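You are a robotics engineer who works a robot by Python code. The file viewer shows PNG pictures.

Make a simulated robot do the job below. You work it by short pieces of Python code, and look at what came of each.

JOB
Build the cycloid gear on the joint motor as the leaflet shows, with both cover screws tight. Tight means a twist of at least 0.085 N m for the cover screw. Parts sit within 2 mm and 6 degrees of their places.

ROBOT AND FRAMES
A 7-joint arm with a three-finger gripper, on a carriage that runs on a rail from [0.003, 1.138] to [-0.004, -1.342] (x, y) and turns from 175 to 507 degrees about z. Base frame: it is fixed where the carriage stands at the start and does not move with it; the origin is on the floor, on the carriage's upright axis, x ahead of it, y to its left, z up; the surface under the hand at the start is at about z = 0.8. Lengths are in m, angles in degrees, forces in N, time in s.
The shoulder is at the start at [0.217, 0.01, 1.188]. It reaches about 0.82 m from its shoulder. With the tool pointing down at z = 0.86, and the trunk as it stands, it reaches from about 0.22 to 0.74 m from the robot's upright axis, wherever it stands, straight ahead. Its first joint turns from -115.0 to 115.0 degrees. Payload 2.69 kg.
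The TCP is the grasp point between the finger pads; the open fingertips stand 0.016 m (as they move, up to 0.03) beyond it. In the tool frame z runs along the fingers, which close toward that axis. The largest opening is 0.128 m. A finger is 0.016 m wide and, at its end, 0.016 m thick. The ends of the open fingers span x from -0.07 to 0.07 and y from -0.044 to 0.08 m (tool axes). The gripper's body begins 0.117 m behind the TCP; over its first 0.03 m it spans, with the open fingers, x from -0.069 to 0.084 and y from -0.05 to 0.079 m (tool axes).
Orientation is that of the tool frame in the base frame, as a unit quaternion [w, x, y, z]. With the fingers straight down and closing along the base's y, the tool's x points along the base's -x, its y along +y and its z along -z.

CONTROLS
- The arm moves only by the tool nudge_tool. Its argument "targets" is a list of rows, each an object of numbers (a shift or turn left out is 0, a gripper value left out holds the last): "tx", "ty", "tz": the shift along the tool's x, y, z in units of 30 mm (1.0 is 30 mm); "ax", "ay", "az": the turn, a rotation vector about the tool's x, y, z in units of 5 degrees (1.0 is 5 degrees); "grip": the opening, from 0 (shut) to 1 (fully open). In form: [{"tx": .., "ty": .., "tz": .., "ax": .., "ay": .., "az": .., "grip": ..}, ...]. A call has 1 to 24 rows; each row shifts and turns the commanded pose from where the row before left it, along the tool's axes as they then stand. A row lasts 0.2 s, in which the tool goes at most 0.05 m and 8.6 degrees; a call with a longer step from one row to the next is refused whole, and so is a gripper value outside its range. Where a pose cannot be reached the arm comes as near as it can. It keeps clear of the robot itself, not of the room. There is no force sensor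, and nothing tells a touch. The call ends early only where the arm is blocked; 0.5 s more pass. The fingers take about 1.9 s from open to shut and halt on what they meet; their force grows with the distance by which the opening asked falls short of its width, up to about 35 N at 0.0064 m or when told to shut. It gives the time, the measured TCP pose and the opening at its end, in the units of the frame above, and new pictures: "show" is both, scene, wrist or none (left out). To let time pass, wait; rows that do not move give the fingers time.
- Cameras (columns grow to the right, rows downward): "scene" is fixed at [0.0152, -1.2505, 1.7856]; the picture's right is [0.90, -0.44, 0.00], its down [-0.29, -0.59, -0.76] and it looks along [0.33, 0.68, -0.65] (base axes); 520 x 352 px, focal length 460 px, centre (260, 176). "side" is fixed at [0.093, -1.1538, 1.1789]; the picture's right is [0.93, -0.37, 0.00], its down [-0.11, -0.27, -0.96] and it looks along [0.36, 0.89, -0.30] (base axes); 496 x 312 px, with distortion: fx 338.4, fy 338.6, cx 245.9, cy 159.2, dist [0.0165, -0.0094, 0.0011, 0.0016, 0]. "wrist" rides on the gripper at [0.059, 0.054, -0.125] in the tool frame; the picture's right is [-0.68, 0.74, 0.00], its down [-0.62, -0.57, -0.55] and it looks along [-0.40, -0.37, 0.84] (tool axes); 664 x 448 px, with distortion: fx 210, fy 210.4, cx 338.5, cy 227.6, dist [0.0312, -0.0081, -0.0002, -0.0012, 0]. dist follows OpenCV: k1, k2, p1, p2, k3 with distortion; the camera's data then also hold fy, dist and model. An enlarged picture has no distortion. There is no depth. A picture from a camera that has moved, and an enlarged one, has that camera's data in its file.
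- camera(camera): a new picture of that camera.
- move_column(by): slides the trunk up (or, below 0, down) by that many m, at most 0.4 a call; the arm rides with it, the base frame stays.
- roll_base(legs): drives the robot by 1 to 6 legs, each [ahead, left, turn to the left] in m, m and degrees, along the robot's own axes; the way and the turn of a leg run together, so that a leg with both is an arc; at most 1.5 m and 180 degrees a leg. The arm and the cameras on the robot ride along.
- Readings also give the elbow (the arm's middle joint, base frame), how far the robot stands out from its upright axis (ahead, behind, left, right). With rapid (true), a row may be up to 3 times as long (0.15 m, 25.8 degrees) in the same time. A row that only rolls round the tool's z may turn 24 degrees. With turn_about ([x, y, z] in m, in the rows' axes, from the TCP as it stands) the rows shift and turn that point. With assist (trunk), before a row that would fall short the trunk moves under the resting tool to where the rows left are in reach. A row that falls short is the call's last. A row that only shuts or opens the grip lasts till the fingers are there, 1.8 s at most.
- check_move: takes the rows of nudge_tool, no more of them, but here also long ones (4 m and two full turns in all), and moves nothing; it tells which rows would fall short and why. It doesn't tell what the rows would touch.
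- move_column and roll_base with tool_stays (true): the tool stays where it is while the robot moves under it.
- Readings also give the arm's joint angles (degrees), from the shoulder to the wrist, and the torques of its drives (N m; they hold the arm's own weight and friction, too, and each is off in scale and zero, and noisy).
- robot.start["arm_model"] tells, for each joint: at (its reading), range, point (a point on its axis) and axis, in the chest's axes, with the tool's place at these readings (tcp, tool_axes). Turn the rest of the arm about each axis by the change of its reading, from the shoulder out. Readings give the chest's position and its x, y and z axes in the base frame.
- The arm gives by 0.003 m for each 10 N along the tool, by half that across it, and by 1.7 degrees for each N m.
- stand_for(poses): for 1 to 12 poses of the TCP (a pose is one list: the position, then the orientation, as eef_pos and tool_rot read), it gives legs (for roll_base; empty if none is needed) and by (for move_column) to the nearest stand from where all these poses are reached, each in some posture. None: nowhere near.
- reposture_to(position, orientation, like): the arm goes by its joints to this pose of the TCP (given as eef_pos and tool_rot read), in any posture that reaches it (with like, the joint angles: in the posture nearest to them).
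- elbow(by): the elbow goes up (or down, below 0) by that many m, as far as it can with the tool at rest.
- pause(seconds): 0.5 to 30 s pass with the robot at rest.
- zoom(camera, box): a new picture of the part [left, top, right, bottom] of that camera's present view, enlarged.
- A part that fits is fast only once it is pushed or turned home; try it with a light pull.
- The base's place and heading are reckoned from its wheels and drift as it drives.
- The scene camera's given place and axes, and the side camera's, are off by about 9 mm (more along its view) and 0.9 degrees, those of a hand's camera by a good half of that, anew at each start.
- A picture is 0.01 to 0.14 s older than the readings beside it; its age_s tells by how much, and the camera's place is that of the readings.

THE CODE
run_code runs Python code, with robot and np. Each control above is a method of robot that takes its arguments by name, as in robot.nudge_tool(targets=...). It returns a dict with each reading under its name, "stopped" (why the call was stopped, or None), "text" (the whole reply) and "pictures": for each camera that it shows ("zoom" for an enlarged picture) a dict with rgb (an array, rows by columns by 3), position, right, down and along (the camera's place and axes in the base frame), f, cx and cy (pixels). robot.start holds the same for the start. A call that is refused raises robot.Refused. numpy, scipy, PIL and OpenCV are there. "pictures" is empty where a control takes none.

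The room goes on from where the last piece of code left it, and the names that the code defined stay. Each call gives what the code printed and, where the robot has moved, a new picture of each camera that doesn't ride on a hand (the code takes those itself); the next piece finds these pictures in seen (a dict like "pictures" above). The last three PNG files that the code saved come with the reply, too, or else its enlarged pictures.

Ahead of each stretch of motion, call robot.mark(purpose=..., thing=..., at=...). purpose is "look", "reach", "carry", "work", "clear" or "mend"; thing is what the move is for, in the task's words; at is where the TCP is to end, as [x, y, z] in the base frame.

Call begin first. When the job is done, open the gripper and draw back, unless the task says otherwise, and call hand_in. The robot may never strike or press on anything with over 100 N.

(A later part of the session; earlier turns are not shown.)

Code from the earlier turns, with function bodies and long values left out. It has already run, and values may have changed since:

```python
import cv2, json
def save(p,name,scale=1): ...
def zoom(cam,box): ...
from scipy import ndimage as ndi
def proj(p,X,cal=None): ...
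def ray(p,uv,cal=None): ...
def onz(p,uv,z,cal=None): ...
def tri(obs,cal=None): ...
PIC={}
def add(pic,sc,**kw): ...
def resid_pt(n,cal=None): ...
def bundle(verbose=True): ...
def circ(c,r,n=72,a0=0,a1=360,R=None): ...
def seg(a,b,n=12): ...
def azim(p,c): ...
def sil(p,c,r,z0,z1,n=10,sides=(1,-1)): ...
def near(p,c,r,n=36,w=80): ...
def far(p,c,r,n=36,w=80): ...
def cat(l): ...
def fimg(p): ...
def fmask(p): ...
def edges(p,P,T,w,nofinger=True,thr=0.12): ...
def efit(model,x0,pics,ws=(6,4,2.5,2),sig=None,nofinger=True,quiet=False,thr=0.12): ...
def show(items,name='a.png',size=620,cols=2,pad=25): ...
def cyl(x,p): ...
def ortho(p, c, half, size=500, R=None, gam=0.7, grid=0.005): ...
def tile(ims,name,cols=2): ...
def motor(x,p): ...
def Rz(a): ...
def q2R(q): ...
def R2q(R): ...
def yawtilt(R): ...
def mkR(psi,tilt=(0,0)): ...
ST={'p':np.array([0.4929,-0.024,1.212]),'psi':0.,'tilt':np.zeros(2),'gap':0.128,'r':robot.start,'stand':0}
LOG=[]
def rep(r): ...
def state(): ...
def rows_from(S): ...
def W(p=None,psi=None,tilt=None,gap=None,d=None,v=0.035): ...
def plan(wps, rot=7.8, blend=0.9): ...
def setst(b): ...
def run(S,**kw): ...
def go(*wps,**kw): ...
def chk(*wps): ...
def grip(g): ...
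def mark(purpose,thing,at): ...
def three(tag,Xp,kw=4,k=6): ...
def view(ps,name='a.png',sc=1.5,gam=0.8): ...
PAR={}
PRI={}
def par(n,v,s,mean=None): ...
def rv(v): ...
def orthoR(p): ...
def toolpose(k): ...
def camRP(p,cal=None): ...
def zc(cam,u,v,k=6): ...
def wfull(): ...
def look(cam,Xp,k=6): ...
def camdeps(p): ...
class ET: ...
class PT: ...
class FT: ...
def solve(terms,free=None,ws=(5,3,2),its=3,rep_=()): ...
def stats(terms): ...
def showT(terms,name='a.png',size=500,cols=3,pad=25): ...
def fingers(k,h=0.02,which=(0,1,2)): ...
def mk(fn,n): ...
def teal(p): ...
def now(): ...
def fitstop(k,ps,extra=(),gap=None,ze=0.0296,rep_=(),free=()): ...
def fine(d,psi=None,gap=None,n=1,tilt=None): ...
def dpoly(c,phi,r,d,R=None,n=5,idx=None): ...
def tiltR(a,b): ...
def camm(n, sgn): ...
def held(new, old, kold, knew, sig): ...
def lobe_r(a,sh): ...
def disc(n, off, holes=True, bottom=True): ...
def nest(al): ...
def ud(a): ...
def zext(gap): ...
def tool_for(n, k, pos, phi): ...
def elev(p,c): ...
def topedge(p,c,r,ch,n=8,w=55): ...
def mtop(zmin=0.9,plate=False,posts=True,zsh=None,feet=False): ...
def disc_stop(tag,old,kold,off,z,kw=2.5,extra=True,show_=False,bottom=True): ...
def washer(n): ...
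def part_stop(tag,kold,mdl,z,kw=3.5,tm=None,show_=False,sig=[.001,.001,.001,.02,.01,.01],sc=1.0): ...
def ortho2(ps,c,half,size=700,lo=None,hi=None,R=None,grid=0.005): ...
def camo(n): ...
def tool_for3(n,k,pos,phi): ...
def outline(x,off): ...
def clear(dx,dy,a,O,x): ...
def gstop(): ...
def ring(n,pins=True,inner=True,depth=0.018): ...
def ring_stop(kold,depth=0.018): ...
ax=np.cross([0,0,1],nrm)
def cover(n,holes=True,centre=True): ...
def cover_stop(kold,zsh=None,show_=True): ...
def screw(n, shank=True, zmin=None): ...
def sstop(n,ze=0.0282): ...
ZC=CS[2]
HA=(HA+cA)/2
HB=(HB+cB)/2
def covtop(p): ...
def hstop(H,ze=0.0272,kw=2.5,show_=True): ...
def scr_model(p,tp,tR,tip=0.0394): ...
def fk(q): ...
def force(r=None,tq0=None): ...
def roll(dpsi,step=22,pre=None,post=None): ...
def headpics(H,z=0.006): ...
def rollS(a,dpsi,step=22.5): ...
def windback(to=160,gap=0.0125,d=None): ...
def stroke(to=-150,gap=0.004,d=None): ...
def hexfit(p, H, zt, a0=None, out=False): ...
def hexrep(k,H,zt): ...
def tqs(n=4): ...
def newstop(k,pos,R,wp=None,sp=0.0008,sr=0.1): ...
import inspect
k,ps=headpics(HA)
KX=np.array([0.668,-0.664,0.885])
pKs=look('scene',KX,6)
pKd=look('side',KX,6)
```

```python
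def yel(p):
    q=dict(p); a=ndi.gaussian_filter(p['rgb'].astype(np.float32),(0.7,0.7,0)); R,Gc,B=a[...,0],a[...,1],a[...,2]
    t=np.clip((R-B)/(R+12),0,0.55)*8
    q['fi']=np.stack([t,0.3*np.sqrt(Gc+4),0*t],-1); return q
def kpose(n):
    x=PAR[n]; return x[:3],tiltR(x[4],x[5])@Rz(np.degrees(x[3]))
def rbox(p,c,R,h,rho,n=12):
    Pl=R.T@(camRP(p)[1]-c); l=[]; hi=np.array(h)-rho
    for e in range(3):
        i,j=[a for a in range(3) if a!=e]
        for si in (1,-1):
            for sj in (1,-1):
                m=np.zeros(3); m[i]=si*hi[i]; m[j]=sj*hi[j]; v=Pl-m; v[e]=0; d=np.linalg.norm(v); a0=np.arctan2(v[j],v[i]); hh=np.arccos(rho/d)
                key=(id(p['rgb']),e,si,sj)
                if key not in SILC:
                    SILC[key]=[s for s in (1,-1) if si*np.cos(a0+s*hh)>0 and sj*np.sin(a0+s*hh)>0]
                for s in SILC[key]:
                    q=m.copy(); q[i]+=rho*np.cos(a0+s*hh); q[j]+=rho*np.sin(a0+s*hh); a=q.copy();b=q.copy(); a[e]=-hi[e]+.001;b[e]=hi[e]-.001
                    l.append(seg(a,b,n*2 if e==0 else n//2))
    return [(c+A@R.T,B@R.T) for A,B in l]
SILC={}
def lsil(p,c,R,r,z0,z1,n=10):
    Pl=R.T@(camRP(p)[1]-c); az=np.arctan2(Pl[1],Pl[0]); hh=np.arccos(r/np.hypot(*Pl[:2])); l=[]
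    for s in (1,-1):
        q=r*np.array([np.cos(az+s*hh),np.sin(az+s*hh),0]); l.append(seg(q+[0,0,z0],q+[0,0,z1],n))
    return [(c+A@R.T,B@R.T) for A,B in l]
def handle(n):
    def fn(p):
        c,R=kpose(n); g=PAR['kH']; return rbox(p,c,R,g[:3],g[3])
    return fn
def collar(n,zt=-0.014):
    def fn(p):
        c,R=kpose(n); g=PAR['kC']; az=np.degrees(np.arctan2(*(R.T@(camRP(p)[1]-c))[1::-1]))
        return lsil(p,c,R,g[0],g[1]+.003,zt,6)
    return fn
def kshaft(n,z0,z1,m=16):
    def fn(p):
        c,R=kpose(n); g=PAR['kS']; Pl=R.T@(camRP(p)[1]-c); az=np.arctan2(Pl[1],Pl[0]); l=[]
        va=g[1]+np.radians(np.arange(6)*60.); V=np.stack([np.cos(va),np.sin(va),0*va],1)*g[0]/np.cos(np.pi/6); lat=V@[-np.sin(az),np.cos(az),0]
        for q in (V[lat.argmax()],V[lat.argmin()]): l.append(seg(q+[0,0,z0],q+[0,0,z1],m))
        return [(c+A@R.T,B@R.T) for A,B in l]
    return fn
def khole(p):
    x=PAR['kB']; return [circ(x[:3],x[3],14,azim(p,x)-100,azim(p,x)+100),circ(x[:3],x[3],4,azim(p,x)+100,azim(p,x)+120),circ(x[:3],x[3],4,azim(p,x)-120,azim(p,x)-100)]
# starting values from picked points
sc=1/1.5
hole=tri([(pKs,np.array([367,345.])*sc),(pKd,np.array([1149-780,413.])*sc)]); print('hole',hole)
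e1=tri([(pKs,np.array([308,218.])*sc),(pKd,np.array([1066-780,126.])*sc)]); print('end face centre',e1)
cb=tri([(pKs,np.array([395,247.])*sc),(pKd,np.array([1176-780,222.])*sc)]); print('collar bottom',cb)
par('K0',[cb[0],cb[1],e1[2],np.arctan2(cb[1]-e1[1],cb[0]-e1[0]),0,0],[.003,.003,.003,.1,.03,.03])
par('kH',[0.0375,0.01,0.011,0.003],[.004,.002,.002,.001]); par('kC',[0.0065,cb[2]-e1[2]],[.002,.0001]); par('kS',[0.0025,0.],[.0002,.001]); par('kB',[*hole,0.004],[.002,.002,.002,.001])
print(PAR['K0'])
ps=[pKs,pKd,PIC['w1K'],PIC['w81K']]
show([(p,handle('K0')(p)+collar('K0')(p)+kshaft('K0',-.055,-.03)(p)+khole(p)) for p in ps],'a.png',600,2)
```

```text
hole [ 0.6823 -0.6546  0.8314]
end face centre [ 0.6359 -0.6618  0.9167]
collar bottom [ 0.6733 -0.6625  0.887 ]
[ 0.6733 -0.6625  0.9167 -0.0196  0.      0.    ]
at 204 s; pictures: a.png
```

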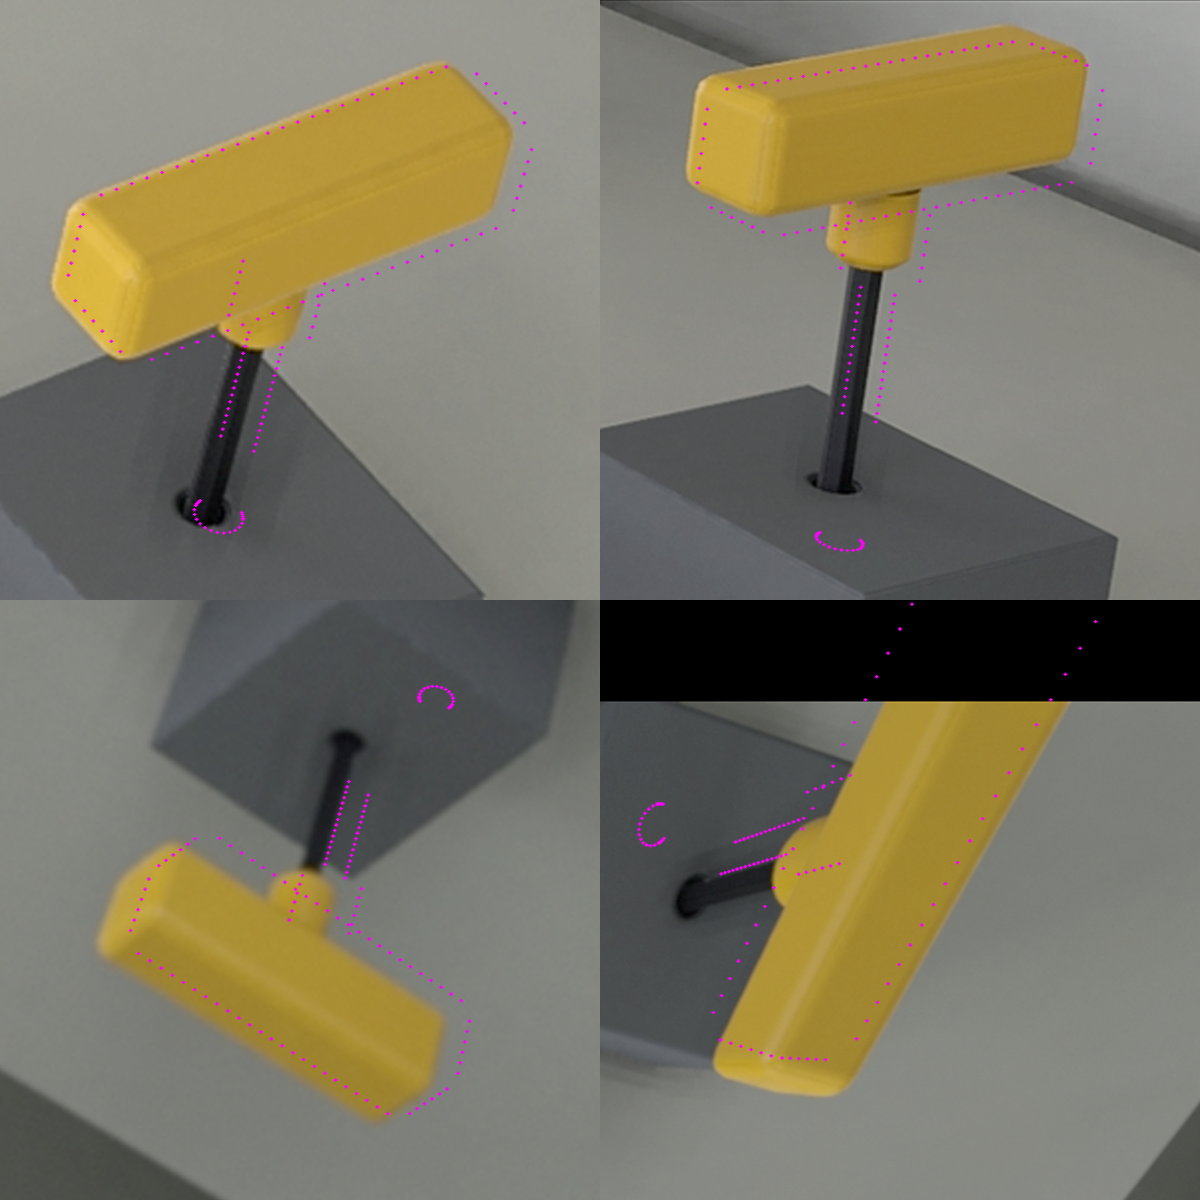

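```python
par('K0',[0.668,-0.6645,0.921,0,0,0],[.004,.004,.004,.1,.03,.03]); par('kB',[0.668,-0.664,0.850,0.004],[.002,.002,.001,.001]); par('kC',[0.0065,-0.025],[.002,.0001])
SILC.clear()
ps=[pKs,pKd,PIC['w1K'],PIC['w81K']]; ys=[yel(p) for p in ps]
th=[ET(y,handle('K0'),['K0','kH'],1.0,False,0.2) for y in ys]
solve(th,free=['K0','kH'],ws=(16,10,6,3),rep_=['K0','kH'])
tc=[ET(ys[1],collar('K0'),['K0','kC'],1.0,False,0.2)]
tsf=[ET(ps[0],kshaft('K0',-.062,-.032),['K0','kS']),ET(ps[1],kshaft('K0',-.064,-.030),['K0','kS']),ET(ps[2],kshaft('K0',-.062,-.035),['K0','kS']),ET(ps[3],kshaft('K0',-.064,-.045,8),['K0','kS'])]
tb=[ET(p,khole,['kB']) for p in ps]
solve(th+tc+tsf+tb,free=['K0','kH','kC','kS','kB'],ws=(5,3,2),rep_=['K0','kH','kC','kS','kB']); stats(th+tc+tsf+tb)
print(np.degrees(PAR['K0'][3:]))
show([(p,handle('K0')(p)+collar('K0')(p)+kshaft('K0',-.064,-.03)(p)+khole(p)) for p in ps],'a.png',600,2)
```

```text
K0 [ 668.01 -663.48  921.04   -6.69    6.84    1.96] sd [ 0.08  0.04  0.05  2.32 13.15  2.31]
kH [38.53 10.4  11.5   5.37] sd [0.13 0.18 0.15 0.54]
K0 [ 668.02 -663.52  921.07   -6.41  -10.78    0.9 ] sd [0.07 0.05 0.05 2.45 1.61 1.58]
kH [38.53 10.34 11.47  5.28] sd [0.12 0.18 0.15 0.51]
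kC [  7.1 -25. ] sd [0.11 0.1 ]
kS [ 2.25 -0.  ] sd [0.04 1.  ]
kB [ 667.77 -663.52  849.92    4.1 ] sd [0.08 0.09 0.11 0.06]
[(65, 0.31), (67, 0.34), (67, 0.28), (43, 0.35), (9, 0.03), (31, 0.39), (32, 0.46), (32, 0.39), (16, 0.25), (22, 0.25), (22, 0.44), (22, 0.8), (22, 0.35)]
[-0.3675 -0.6176  0.0518]
at 204 s; pictures: a.png
```

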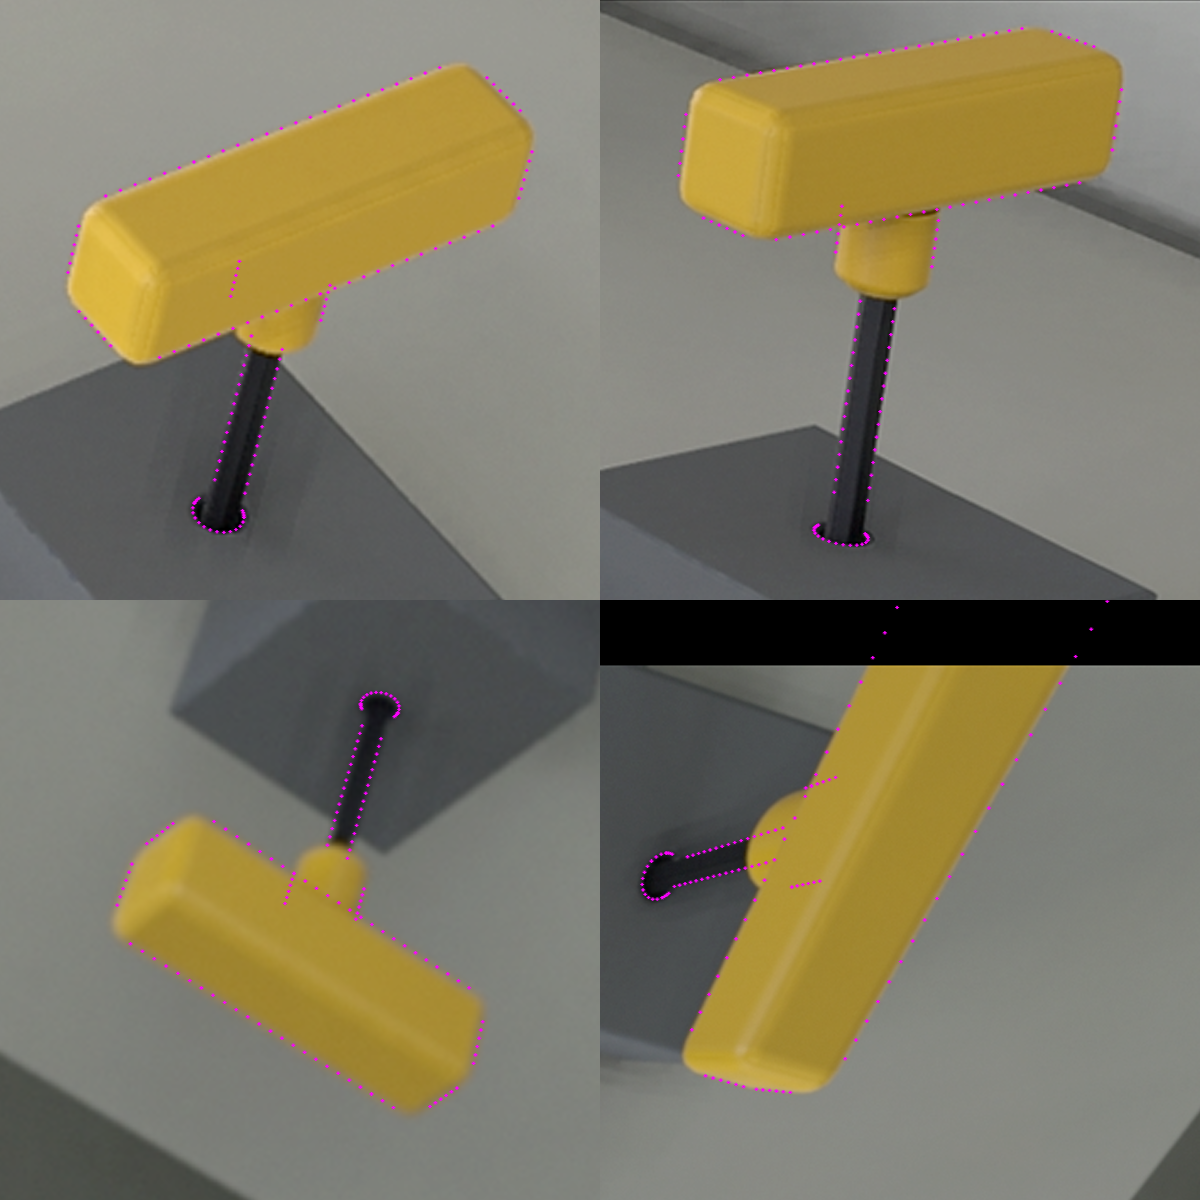

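```python
def shaftprof(p,n,z0,z1,half=0.0042,N=85):
    c,R=kpose(n); Pl=R.T@(camRP(p)[1]-c); az=np.arctan2(Pl[1],Pl[0]); lat=np.array([-np.sin(az),np.cos(az),0])
    s=np.linspace(-half,half,N); zz=np.linspace(z0,z1,80)
    X=c+(s[None,:,None]*lat+zz[:,None,None]*np.array([0,0,1.]))@R.T; uv=proj(p,X)-.5
    g=ndi.map_coordinates(p['rgb'].astype(np.float32).mean(2),[uv[...,1],uv[...,0]],order=1)
    return s,g.mean(0),np.degrees(az)%360
import matplotlib; matplotlib.use('Agg'); import matplotlib.pyplot as plt
fig,ax=plt.subplots(1,3,figsize=(15,5))
for a,(p,z0,z1) in zip(ax,[(pKs,-.06,-.033),(pKd,-.062,-.03),(PIC['w81K'],-.062,-.047)]):
    s,g,az=shaftprof(p,'K0',z0,z1); a.plot(s*1000,g); a.set_title('az %.1f'%az); a.set_ylim(g.min()-3,g.min()+45); a.grid()
    for off,col in ((0,'r'),(30,'g')):
        for v in np.arange(6)*60+off:
            if np.cos(np.radians(v-az))>-0.5: a.axvline(2.77*np.sin(np.radians(v-az)),color=col,lw=.7)
fig.savefig('a.png',dpi=80)
```

```text
Traceback (most recent call last):
  File "code109", line 7, in <module>
    import matplotlib; matplotlib.use('Agg'); import matplotlib.pyplot as plt
    ^^^^^^^^^^^^^^^^^
ModuleNotFoundError: No module named 'matplotlib'
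at 204 s; pictures: none, as the robot has not moved
```

```python
def plotprof(items,name='a.png',off0=0):
    ims=[]
    for p,n,z0,z1 in items:
        s,g,az=shaftprof(p,n,z0,z1); im=np.full((400,500,3),255,np.uint8); X=lambda v:int(250+v/0.0042*245)
        for off,col in ((0,(255,0,0)),(30,(0,180,0))):
            for v in np.arange(6)*60+off+off0:
                if np.cos(np.radians(v-az))>-0.5: x=X(0.00275*np.sin(np.radians(v-az))); cv2.line(im,(x,0),(x,400),col,1)
        pts=np.array([(X(a),int(390-(b-g.min())*7)) for a,b in zip(s,g)],np.int32); cv2.polylines(im,[pts],False,(0,0,0),2); cv2.putText(im,'az %.0f'%az,(200,20),0,.6,(0,0,255),2); ims.append(im)
    tile(ims,name,3)
plotprof([(pKs,'K0',-.06,-.033),(pKd,'K0',-.062,-.03),(PIC['w81K'],'K0',-.062,-.047)])
```

```text
at 204 s; pictures: a.png
```

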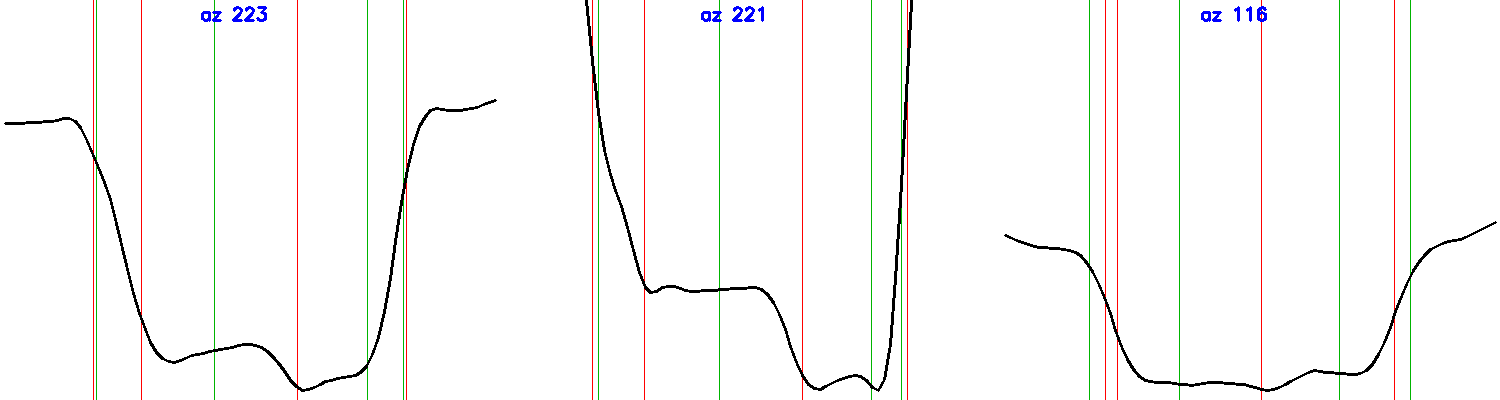

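```python
mark('clear','cover screw 2',ST['p']+[0,0,0.05])
grip(0.0135)
k,ps=headpics(HA); aA=hexrep(k,HA,0.006)
print(PAR['rf'])
KC=PAR['K0'][:3].copy()
pg=KC+[0,0.006,0.0145]
WP=[W(d=[0,0,0.034],v=0.02),W(p=[0.53,-0.35,0.995],gap=0.052,psi=-45),W(p=pg+[0,0.03,0.06],psi=-60.4),W(p=pg+[0,0,0.042],v=0.02)]
chk(*WP)
print(np.round(np.array(plan(WP))[:,[0,1,2,3,6]],4))
```

```text
t=205.2 pos [ 0.5009 -0.2818  0.9387] err mm [-2.1  1.6 -1. ] yaw -39.37 (cmd -40.00) tilt [0.15 0.07] gap 0.0131 stopped None
   q [23.9, -64.7, 47.0, 98.8, -9.9, 39.5, 69.9] tq [1.04, -0.55, -14.63, -3.86, 0.21, 0.0, -0.25]
T99 [ 0.23  0.22 -1.32 -1.57 -1.45  0.58] sd [1.66 1.54 1.65 0.08 0.12 0.16]
F99 [14.69 27.94] sd [0.09 0.2 ]
[(76, 0.56), (73, 0.66), (57, 1.18), (62, 0.41)]
tool [ 0.4999 -0.2829  0.9388] yaw -39.48 [0.2312 0.0594] tips z 0.9109 vs cmd mm [-3.1   0.46 -0.83]
tool rel hole [ 0.7413  0.544  30.7385]
stop 99 hex 31 rel hand 10.5 score 43.1 0.003 [0.  1.5]
[0.0078]
16 rows; every row is in reach
[[  0.503   -0.2834   0.9502 -40.       0.0135]
 [  0.5034  -0.2843   0.969  -40.0708   0.0135]
 [  0.5123  -0.3064   0.981  -41.7268   0.052 ]
 [  0.5244  -0.3362   0.9906 -43.9604   0.052 ]
 [  0.538   -0.366    0.995  -45.8893   0.052 ]
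 [  0.5529  -0.396    0.9951 -47.5531   0.052 ]
 [  0.5678  -0.426    0.9952 -49.2168   0.052 ]
 [  0.5827  -0.456    0.9952 -50.8806   0.052 ]
 [  0.5976  -0.486    0.9953 -52.5444   0.052 ]
 [  0.6125  -0.5159   0.9953 -54.2081   0.052 ]
 [  0.6274  -0.5459   0.9954 -55.8719   0.052 ]
 [  0.6423  -0.5759   0.9955 -57.5356   0.052 ]
 [  0.6573  -0.6059   0.9955 -59.1994   0.052 ]
 [  0.6677  -0.6318   0.9926 -60.367    0.052 ]
 [  0.668   -0.6485   0.983  -60.4      0.052 ]
 [  0.668   -0.6575   0.9776 -60.4      0.052 ]]
at 205 s; pictures: scene, side, a.png
```

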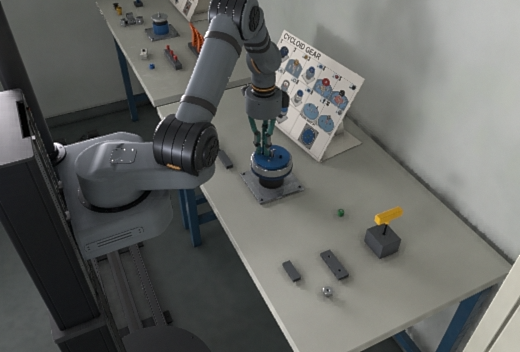

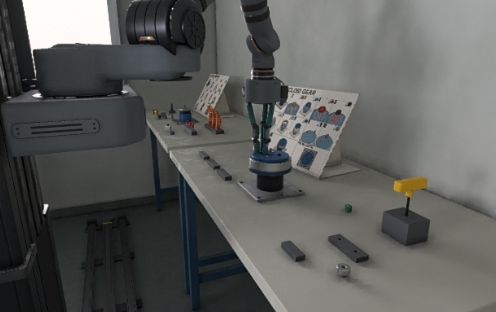

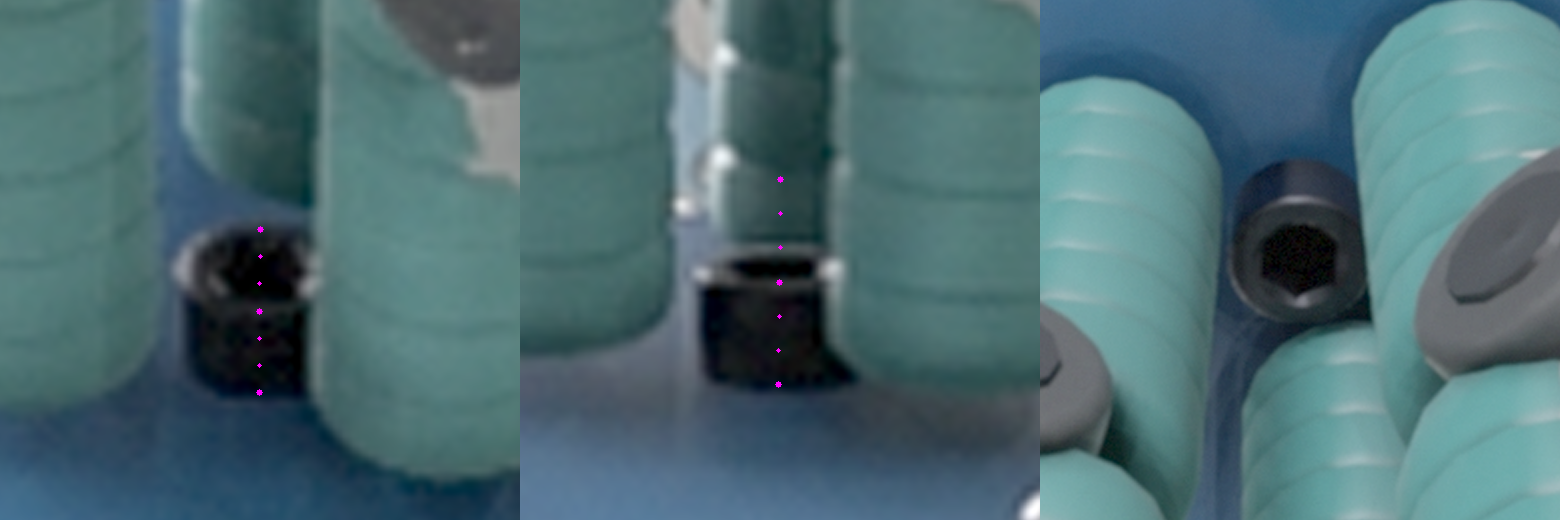

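```python
mark('reach','hex key',pg)
go(*WP)
k=len(LOG); ps=three(str(k),KC+[0,0,0.015],kw=1.6,k=5); ys=[yel(p) for p in ps]
ts=fitstop(k,ps,[ET(ys[2],handle('K0'),['K0','kH'],1.0,True,0.2)],ze=0.0294)
tp,tR=toolpose(k); print('tool - wanted grasp',(tp-pg)*1000)
show([(p,handle('K0')(p)+fingers(k)(p)) for p in ps],'a.png',520,3)
```

```text
t=208.9 pos [ 0.6676 -0.6572  0.9756] err mm [-0.4  0.3 -2. ] yaw -59.84 (cmd -60.40) tilt [ 0.4  -0.23] gap 0.0522 stopped None
   q [31.5, -19.8, 58.0, 59.9, -20.0, 73.0, 27.9] tq [1.24, -0.55, -17.64, -5.39, 0.12, 0.03, -0.19]
T100 [-1.42  0.14  0.83 -0.98 -0.41 -0.31] sd [1.62 1.63 1.41 0.18 0.16 0.26]
F100 [34.49 28.81] sd [0.08 0.32]
[(87, 0.36), (90, 0.38), (81, 0.74), (35, 0.13)]
tool [ 0.6679 -0.6568  0.9751] yaw -59.81 [ 0.2559 -0.1334] tips z 0.9463 vs cmd mm [-0.11  0.71 -2.43]
tool - wanted grasp [-0.1073  0.7109 39.5665]
at 209 s; pictures: scene, side, a.png
```

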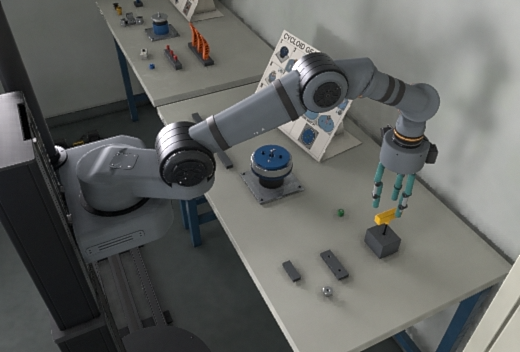

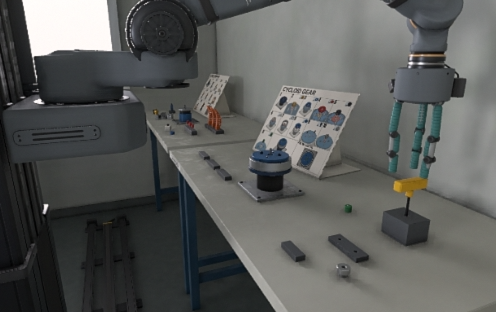

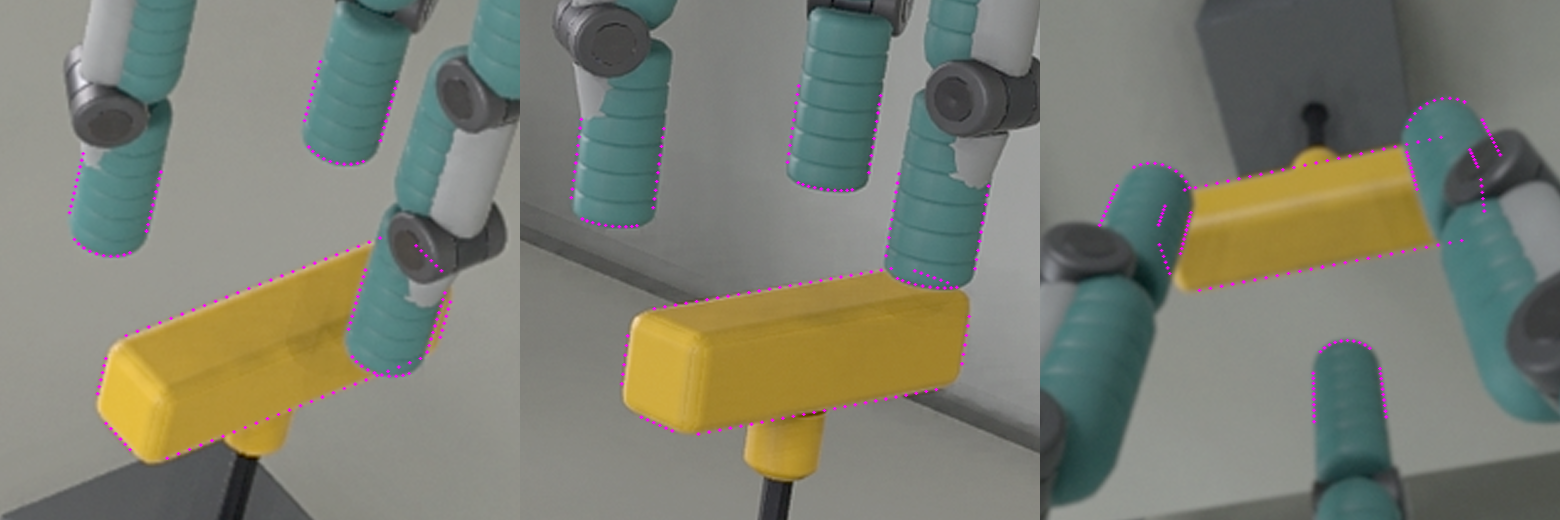

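```python
go(W(d=[0.0001,-0.0008,-0.0395],v=0.016))
TQ0=np.array(ST['r']['joint torques'])
grip(0.022); force()
k=len(LOG); ps=three(str(k),KC+[0,0,-0.02],kw=1.6,k=5); ys=[yel(p) for p in ps]
par('K%d'%k,PAR['K0'],[.002,.002,.002,.05,.03,.03]); n='K%d'%k
ts=fitstop(k,ps,[ET(y,handle(n),[n,'kH'],1.0,True,0.2) for y in ys]+[ET(p,kshaft(n,-.062,-.032),[n,'kS']) for p in ps[:2]],ze=0.0294,free=[n],rep_=[n])
print(np.degrees(PAR[n][3:]))
show([(p,handle(n)(p)+fingers(k)(p)+kshaft(n,-.062,-.032)(p)) for p in ps],'a.png',520,3)
```

```text
t=210.0 pos [ 0.6687 -0.6565  0.9369] err mm [ 0.6  1.8 -1.2] yaw -59.75 (cmd -60.40) tilt [ 0.14 -0.21] gap 0.0522 stopped None
   q [31.7, -20.1, 62.3, 60.7, -18.0, 66.8, 30.0] tq [0.99, -0.28, -17.5, -5.33, 0.19, 0.0, -0.18]
t=211.4 pos [ 0.6687 -0.6567  0.9367] err mm [ 0.6  1.6 -1.4] yaw -59.84 (cmd -60.40) tilt [ 0.1  -0.06] gap 0.03 stopped None
   q [31.7, -20.1, 62.3, 60.8, -18.1, 66.8, 30.1] tq [0.54, -0.16, -17.63, -5.57, 0.17, 0.14, -0.24]
force of hand on the part N [-0.3  0.2  0.9] twist about z 0.057 d7 -0.060
T102 [-0.04 -0.01 -0.13 -0.93 -1.    0.24] sd [1.73 1.73 1.67 0.24 0.22 0.32]
F102 [23.29 29.58] sd [0.1  0.33]
K102 [ 667.71 -663.34  921.1     5.01  -11.77    8.21] sd [0.22 0.19 0.18 3.46 4.67 4.18]
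[(53, 0.49), (45, 0.51), (57, 0.88), (40, 0.21), (33, 0.1), (21, 0.38), (32, 0.45), (32, 0.39)]
tool [ 0.6679 -0.6573  0.937 ] yaw -59.85 [ 0.1026 -0.0413] tips z 0.9074 vs cmd mm [-0.18  1.04 -1.06]
[ 0.287  -0.6746  0.4705]
at 211 s; pictures: scene, side, a.png
```

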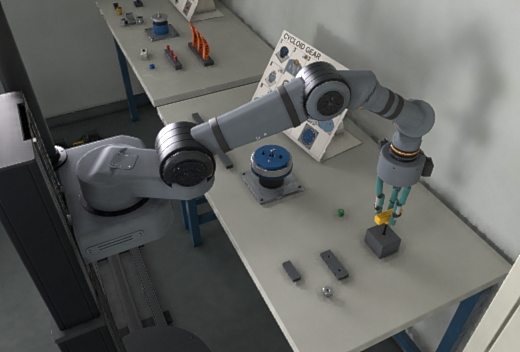

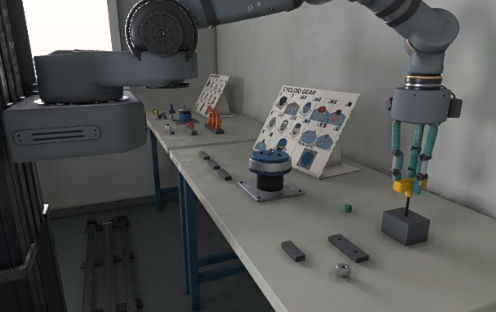

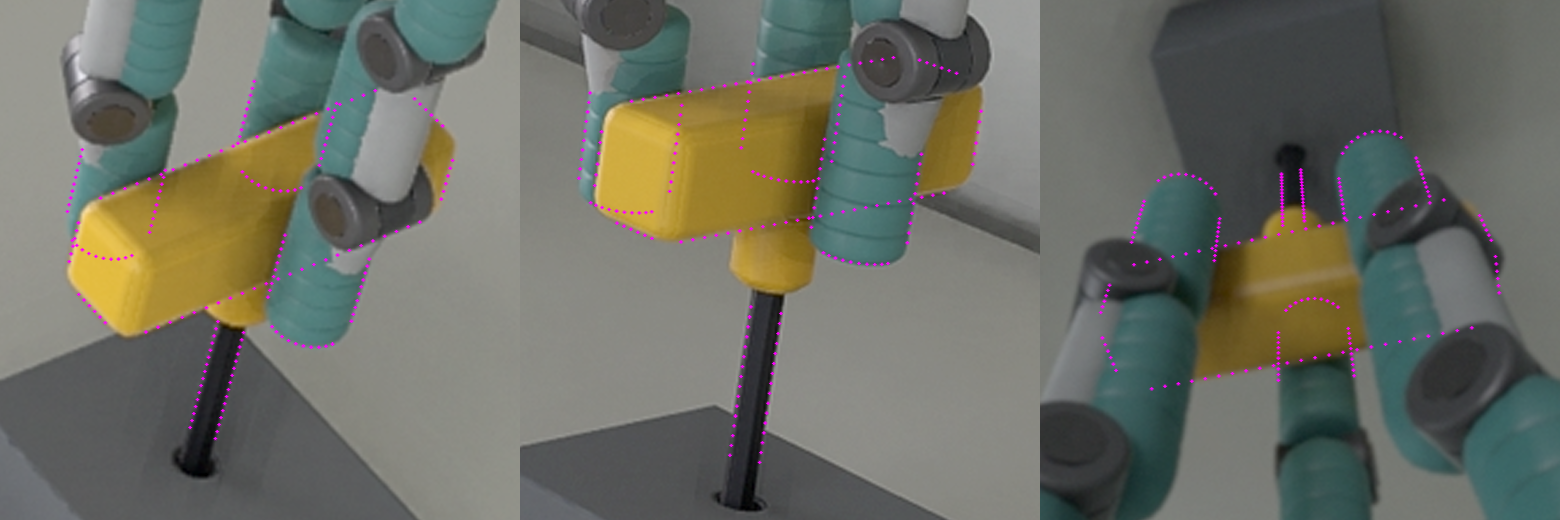

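```python
KG=dict(cmd=state().copy(),k=k,tool=toolpose(k)[0].copy())
koff=Rz(59.85)@(PAR['K102'][:3]-toolpose(102)[0]); print('key centre in hand (psi=0 axes) mm',koff*1000)
psi2=30.4
ph=HA+[0,0,0.006+0.012+0.121]-Rz(psi2+0.55)@koff+[0.0025,0,0.0012]
p0=ST['p'].copy()
WP=[W(d=[0,0,0.064],v=0.02),W(p=[0.645,-0.60,1.06],psi=-48),W(p=[0.53,-0.345,1.088],psi=22),W(p=ph+[0.004,-0.008,0.02],psi=psi2,v=0.025),W(p=ph,v=0.015)]
chk(*WP); print(np.round(np.array(plan(WP))[:,[0,1,2,3,6]],4))
```

```text
key centre in hand (psi=0 axes) mm [  5.1151  -3.2448 -15.9057]
20 rows; every row is in reach
[[  0.6681  -0.6583   0.9488 -60.4      0.022 ]
 [  0.6681  -0.6583   0.9682 -60.4      0.022 ]
 [  0.6681  -0.6583   0.9876 -60.4      0.022 ]
 [  0.6655  -0.6518   1.008  -59.0202   0.022 ]
 [  0.6566  -0.6292   1.031  -54.2092   0.022 ]
 [  0.6473  -0.6059   1.0536 -49.2103   0.022 ]
 [  0.6358  -0.5795   1.0622 -42.3818   0.022 ]
 [  0.6233  -0.5519   1.0653 -34.8079   0.022 ]
 [  0.6109  -0.5244   1.0683 -27.234    0.022 ]
 [  0.5984  -0.4968   1.0713 -19.6601   0.022 ]
 [  0.586   -0.4692   1.0744 -12.0862   0.022 ]
 [  0.5736  -0.4416   1.0774  -4.5124   0.022 ]
 [  0.5611  -0.414    1.0804   3.0615   0.022 ]
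 [  0.5487  -0.3864   1.0835  10.6354   0.022 ]
 [  0.5362  -0.3588   1.0865  18.2093   0.022 ]
 [  0.524   -0.3345   1.0873  23.6485   0.022 ]
 [  0.5121  -0.3134   1.0858  26.9487   0.022 ]
 [  0.5011  -0.2938   1.0831  29.9317   0.022 ]
 [  0.4971  -0.2863   1.0715  30.4      0.022 ]
 [  0.4956  -0.2833   1.0642  30.4      0.022 ]]
at 211 s; pictures: scene, side
```

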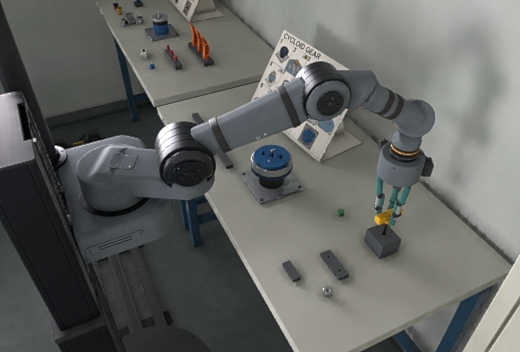

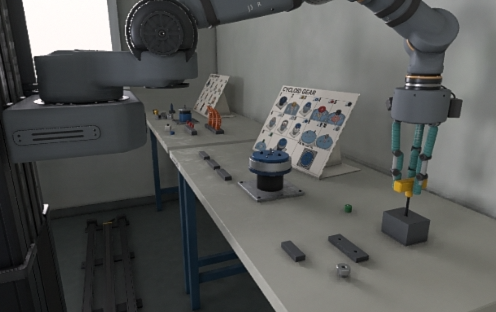

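```python
WP=[W(d=[0,0,0.080],v=0.022),W(p=[0.645,-0.60,1.06],psi=-48),W(p=[0.53,-0.345,1.088],psi=22),W(p=ph+[0.004,-0.008,0.02],psi=psi2,v=0.025),W(p=ph,v=0.015)]
mark('carry','hex key',ph)
go(*WP)
TQ0=np.array(ST['r']['joint torques'])
k=len(LOG); n='K%d'%k
ps=three(str(k),ST['p']+[0,0,-0.035],kw=1.6,k=5); ys=[yel(p) for p in ps]
pt=three(str(k)+'t',HA+[0,0,0.03],kw=6,k=6)
fitstop(k,ps,[ET(pt[2],covtop,['cS','motor'])],ze=0.0294)
held(n,'K102',102,k,[.001,.001,.001,.02,.02,.02])
show([(p,handle(n)(p)+fingers(k)(p)+kshaft(n,-.062,-.032)(p)) for p in ps]+[(p,kshaft(n,-.121,-.08)(p)+[circ(HA+[0,0,.006],.0046,16)]) for p in pt],'a.png',520,3)
```

```text
t=215.8 pos [ 0.4918 -0.2836  1.0646] err mm [-3.8 -0.3  0.4] yaw 30.74 (cmd 30.40) tilt [ 0.25 -0.05] gap 0.0298 stopped None
   q [22.6, -64.0, 29.5, 94.9, -17.5, 65.1, -6.9] tq [0.95, -0.33, -13.62, -5.26, 0.13, 0.04, -0.24]
T103 [-0.05 -1.01 -0.98 -0.13 -1.03 -0.01] sd [1.32 0.98 1.52 0.14 0.2  0.22]
F103 [22.93 28.25] sd [0.11 0.25]
[(70, 0.35), (62, 0.74), (61, 0.54), (112, 0.45)]
tool [ 0.491  -0.2838  1.0629] yaw 30.66 [ 0.2061 -0.0582] tips z 1.0347 vs cmd mm [-4.58 -0.47 -1.27]
at 216 s; pictures: scene, side, a.png
```

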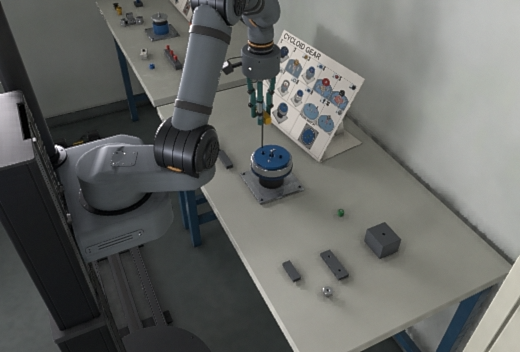

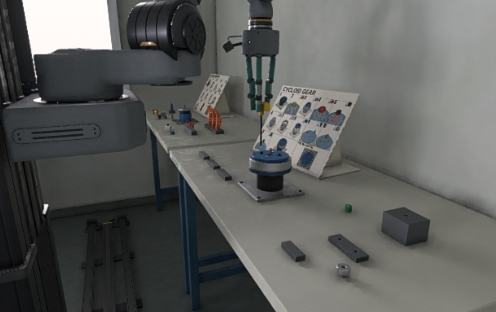

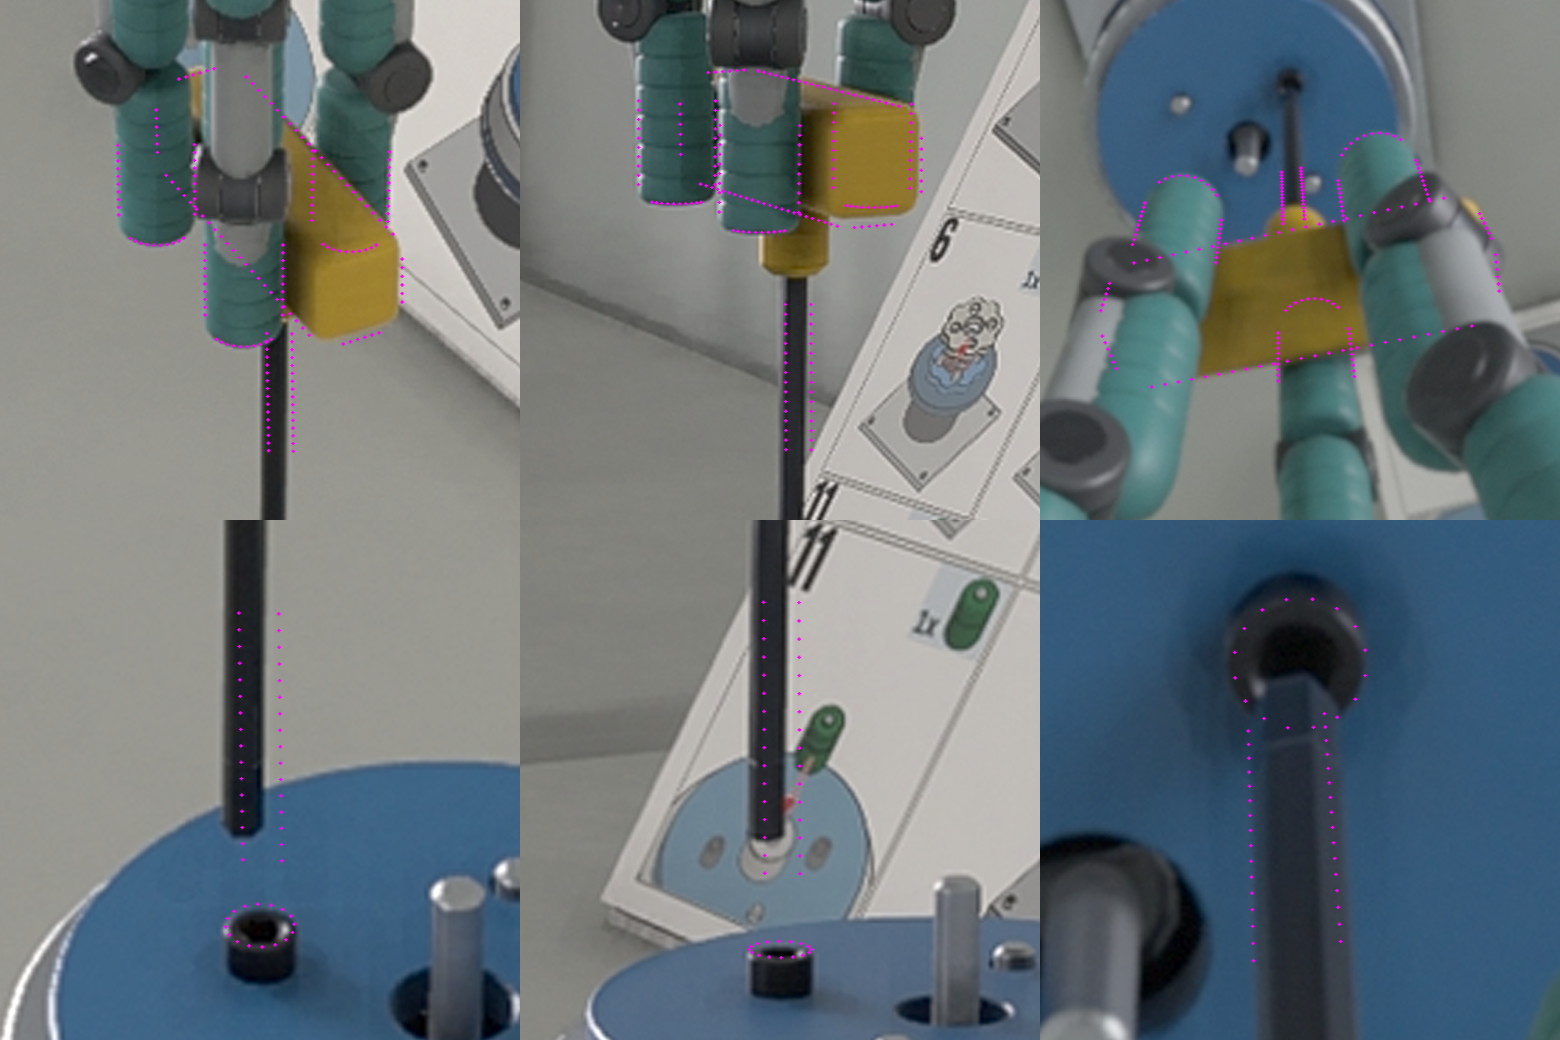

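```python
par('kL',[0.116],[.003])
def ktipc(n):
    def fn(p):
        c,R=kpose(n); L=PAR['kL'][0]; g=PAR['kS']; Pl=R.T@(camRP(p)[1]-c); az=np.arctan2(Pl[1],Pl[0]); l=[]
        va=g[1]+np.radians(np.arange(7)*60.); V=np.stack([np.cos(va),np.sin(va),0*va],1)*g[0]/np.cos(np.pi/6)+[0,0,-L]
        key=('tip',id(p['rgb']))
        if key not in SILC: SILC[key]=[i for i in range(6) if np.cos(va[i]+np.pi/6-az)>0.45]
        for i in SILC[key]: l.append(seg(V[i]*.8+V[i+1]*.2,V[i]*.2+V[i+1]*.8,4))
        return [(c+A@R.T,B@R.T) for A,B in l]
    return fn
def headm(n,full=False):
    def fn(p):
        x=PAR[n]; r=PAR['hR'][0]; c=np.array([x[0],x[1],ZC])
        l=sil(p,c,r,ZC+.001,ZC+.005,6)+[near(p,c,r,14,70)]
        return l
    return fn
par('hR',[0.00465],[.0002]); par('hA',HA[:2],[.001,.001]); par('hB',HB[:2],[.001,.001])
def keyfit(k,n,ps,pt,hn,zlo=-.112,tip=True,show_=True,free=()):
    ys=[yel(p) for p in ps]
    te=[ET(y,handle(n),[n,'kH'],1.5,True,0.2) for y in ys]+[ET(p,kshaft(n,-.062,-.036),[n,'kS']) for p in ps[:2]]+[ET(p,kshaft(n,zlo,-.075),[n,'kS']) for p in pt]
    if tip: te+=[ET(p,ktipc(n),[n,'kS','kL']) for p in pt]
    solve(te,free=[n]+(['kL'] if 'kL' in free else []),ws=(12,8,4),its=2)
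    te+=[ET(p,headm(hn),[hn,'hR']) for p in pt]+[ET(pt[2],covtop,['cS','motor'])]
    te+=[ET(teal(p),fingers(k),['T%d'%k,'F%d'%k,'rf'],1.5,False,0.3) for p in ps]
    solve(te,free=[n,hn,'T%d'%k,'F%d'%k]+list(free),ws=(4,3,2),its=2,rep_=[n,hn]+list(free)); stats(te)
    c,R=kpose(n); tp=c-R[:,2]*PAR['kL'][0]; h=np.array([*PAR[hn],ZC+0.006])
    print('key yaw/tilt',np.round(np.degrees(PAR[n][3:]),2),'tip rel head top mm',np.round((tp-h)*1000,2)); t0,tR=toolpose(k); print('key centre in tool mm',np.round(tR.T@(c-t0)*1000,2),'tip',np.round(tR.T@(tp-t0)*1000,2),'yaw rel %.2f'%((np.degrees(PAR[n][3])-yawtilt(tR)[0])%360))
    if show_: show([(p,kshaft(n,zlo,-.095,6)(p)+ktipc(n)(p)+headm(hn)(p)) for p in pt],'a.png',520,3)
    return tp-h
PRI[n]=(PAR[n].copy(),np.array([.003,.003,.003,.03,.03,.03]))
e=keyfit(k,n,ps,pt,'hA',free=['kL','kS','hR'])
```

```text
K103 [ 497.09 -283.62 1048.25 1571.09   -0.37    5.59] sd [0.19 0.24 0.2  8.4  2.27 2.04]
hA [ 499.23 -283.94] sd [0.08 0.08]
kL [116.54] sd [0.26]
kS [ 2.33 -0.02] sd [0.03 1.  ]
hR [4.55] sd [0.05]
[(26, 0.51), (35, 0.55), (21, 1.09), (30, 0.27), (32, 0.62), (32, 0.25), (32, 0.2), (32, 0.28), (8, 0.55), (8, 0.06), (8, 0.55), (26, 0.24), (26, 0.55), (26, 0.43), (113, 0.52), (70, 0.33), (62, 0.76), (61, 0.51)]
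key yaw/tilt [90.02 -0.02  0.32] tip rel head top mm [-2.78  0.27 17.61]
key centre in tool mm [-5.12 -2.98 14.71] tip [ -4.3   -2.93 131.25] yaw rel 59.35
at 216 s; pictures: a.png
```

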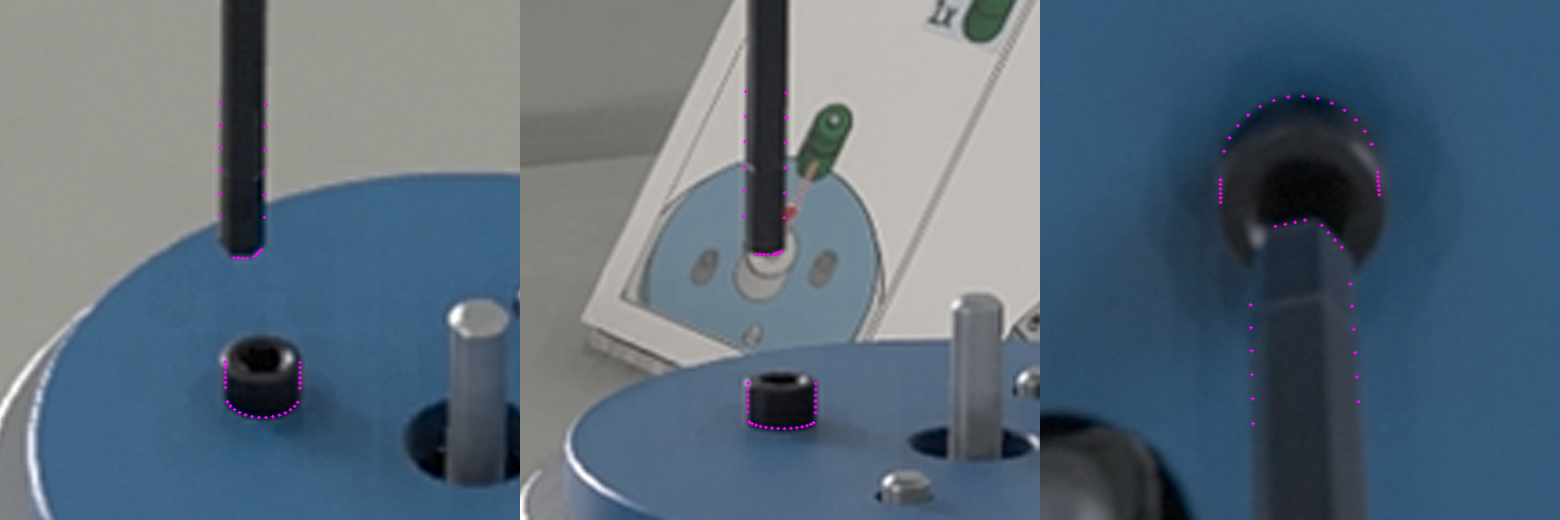

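```python
KLAST=[k]
def keystop(H,hn,zlo=-.112,tip=True,zc_=0.015):
    k=len(LOG); n='K%d'%k; k0=KLAST[0]
    ps=three(str(k),ST['p']+[0,0,-0.035],kw=1.6,k=5); pt=three(str(k)+'t',H+[0,0,zc_],kw=6,k=6)
    PAR['T%d'%k][:]=PAR['T%d'%k0]
    import io,contextlib
    with contextlib.redirect_stdout(io.StringIO()): fitstop(k,ps,[ET(pt[2],covtop,['cS','motor'])],ze=0.0288)
    held(n,'K%d'%k0,k0,k,[.002,.002,.002,.03,.03,.03]); KLAST[0]=k
    e=keyfit(k,n,ps,pt,hn,zlo=zlo,tip=tip); print('tool-cmd',np.round((toolpose(k)[0]-ST['p'])*1000,2)); return k,n,pt,e
mark('carry','hex key',ST['p']+[0.0028,-0.0003,-0.0205])
fine(np.array([0.0028,-0.0002,-0.0152]),psi=31.2,n=2)
TQ0=np.array(ST['r']['joint torques'])
k,n,pt,e=keystop(HA,'hA')
```

```text
t=216.6 pos [ 0.4945 -0.2842  1.0474] err mm [-3.9 -0.7 -1.6] yaw 31.58 (cmd 31.20) tilt [0.22 0.06] gap 0.0298 stopped None
   q [23.0, -64.2, 31.5, 95.4, -16.6, 62.0, -7.1] tq [1.29, -0.54, -13.85, -5.13, 0.17, 0.03, -0.19]
K104 [ 499.95 -283.51 1032.58 1596.56   -0.18    4.04] sd [0.16 0.24 0.14 8.47 2.37 1.76]
hA [ 499.19 -283.98] sd [0.07 0.08]
[(27, 0.42), (30, 0.83), (19, 1.13), (30, 0.23), (31, 0.31), (32, 0.24), (32, 0.11), (32, 0.37), (11, 1.65), (8, 0.49), (8, 0.34), (26, 0.22), (26, 0.64), (25, 0.59), (110, 0.44), (70, 0.43), (61, 1.0), (60, 0.6)]
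key yaw/tilt [91.48 -0.01  0.23] tip rel head top mm [0.29 0.45 1.95]
key centre in tool mm [-4.9  -2.83 14.59] tip [ -4.28  -2.89 131.13] yaw rel 59.90
tool-cmd [-4.14 -0.18 -1.83]
at 217 s; pictures: scene, side, a.png
```

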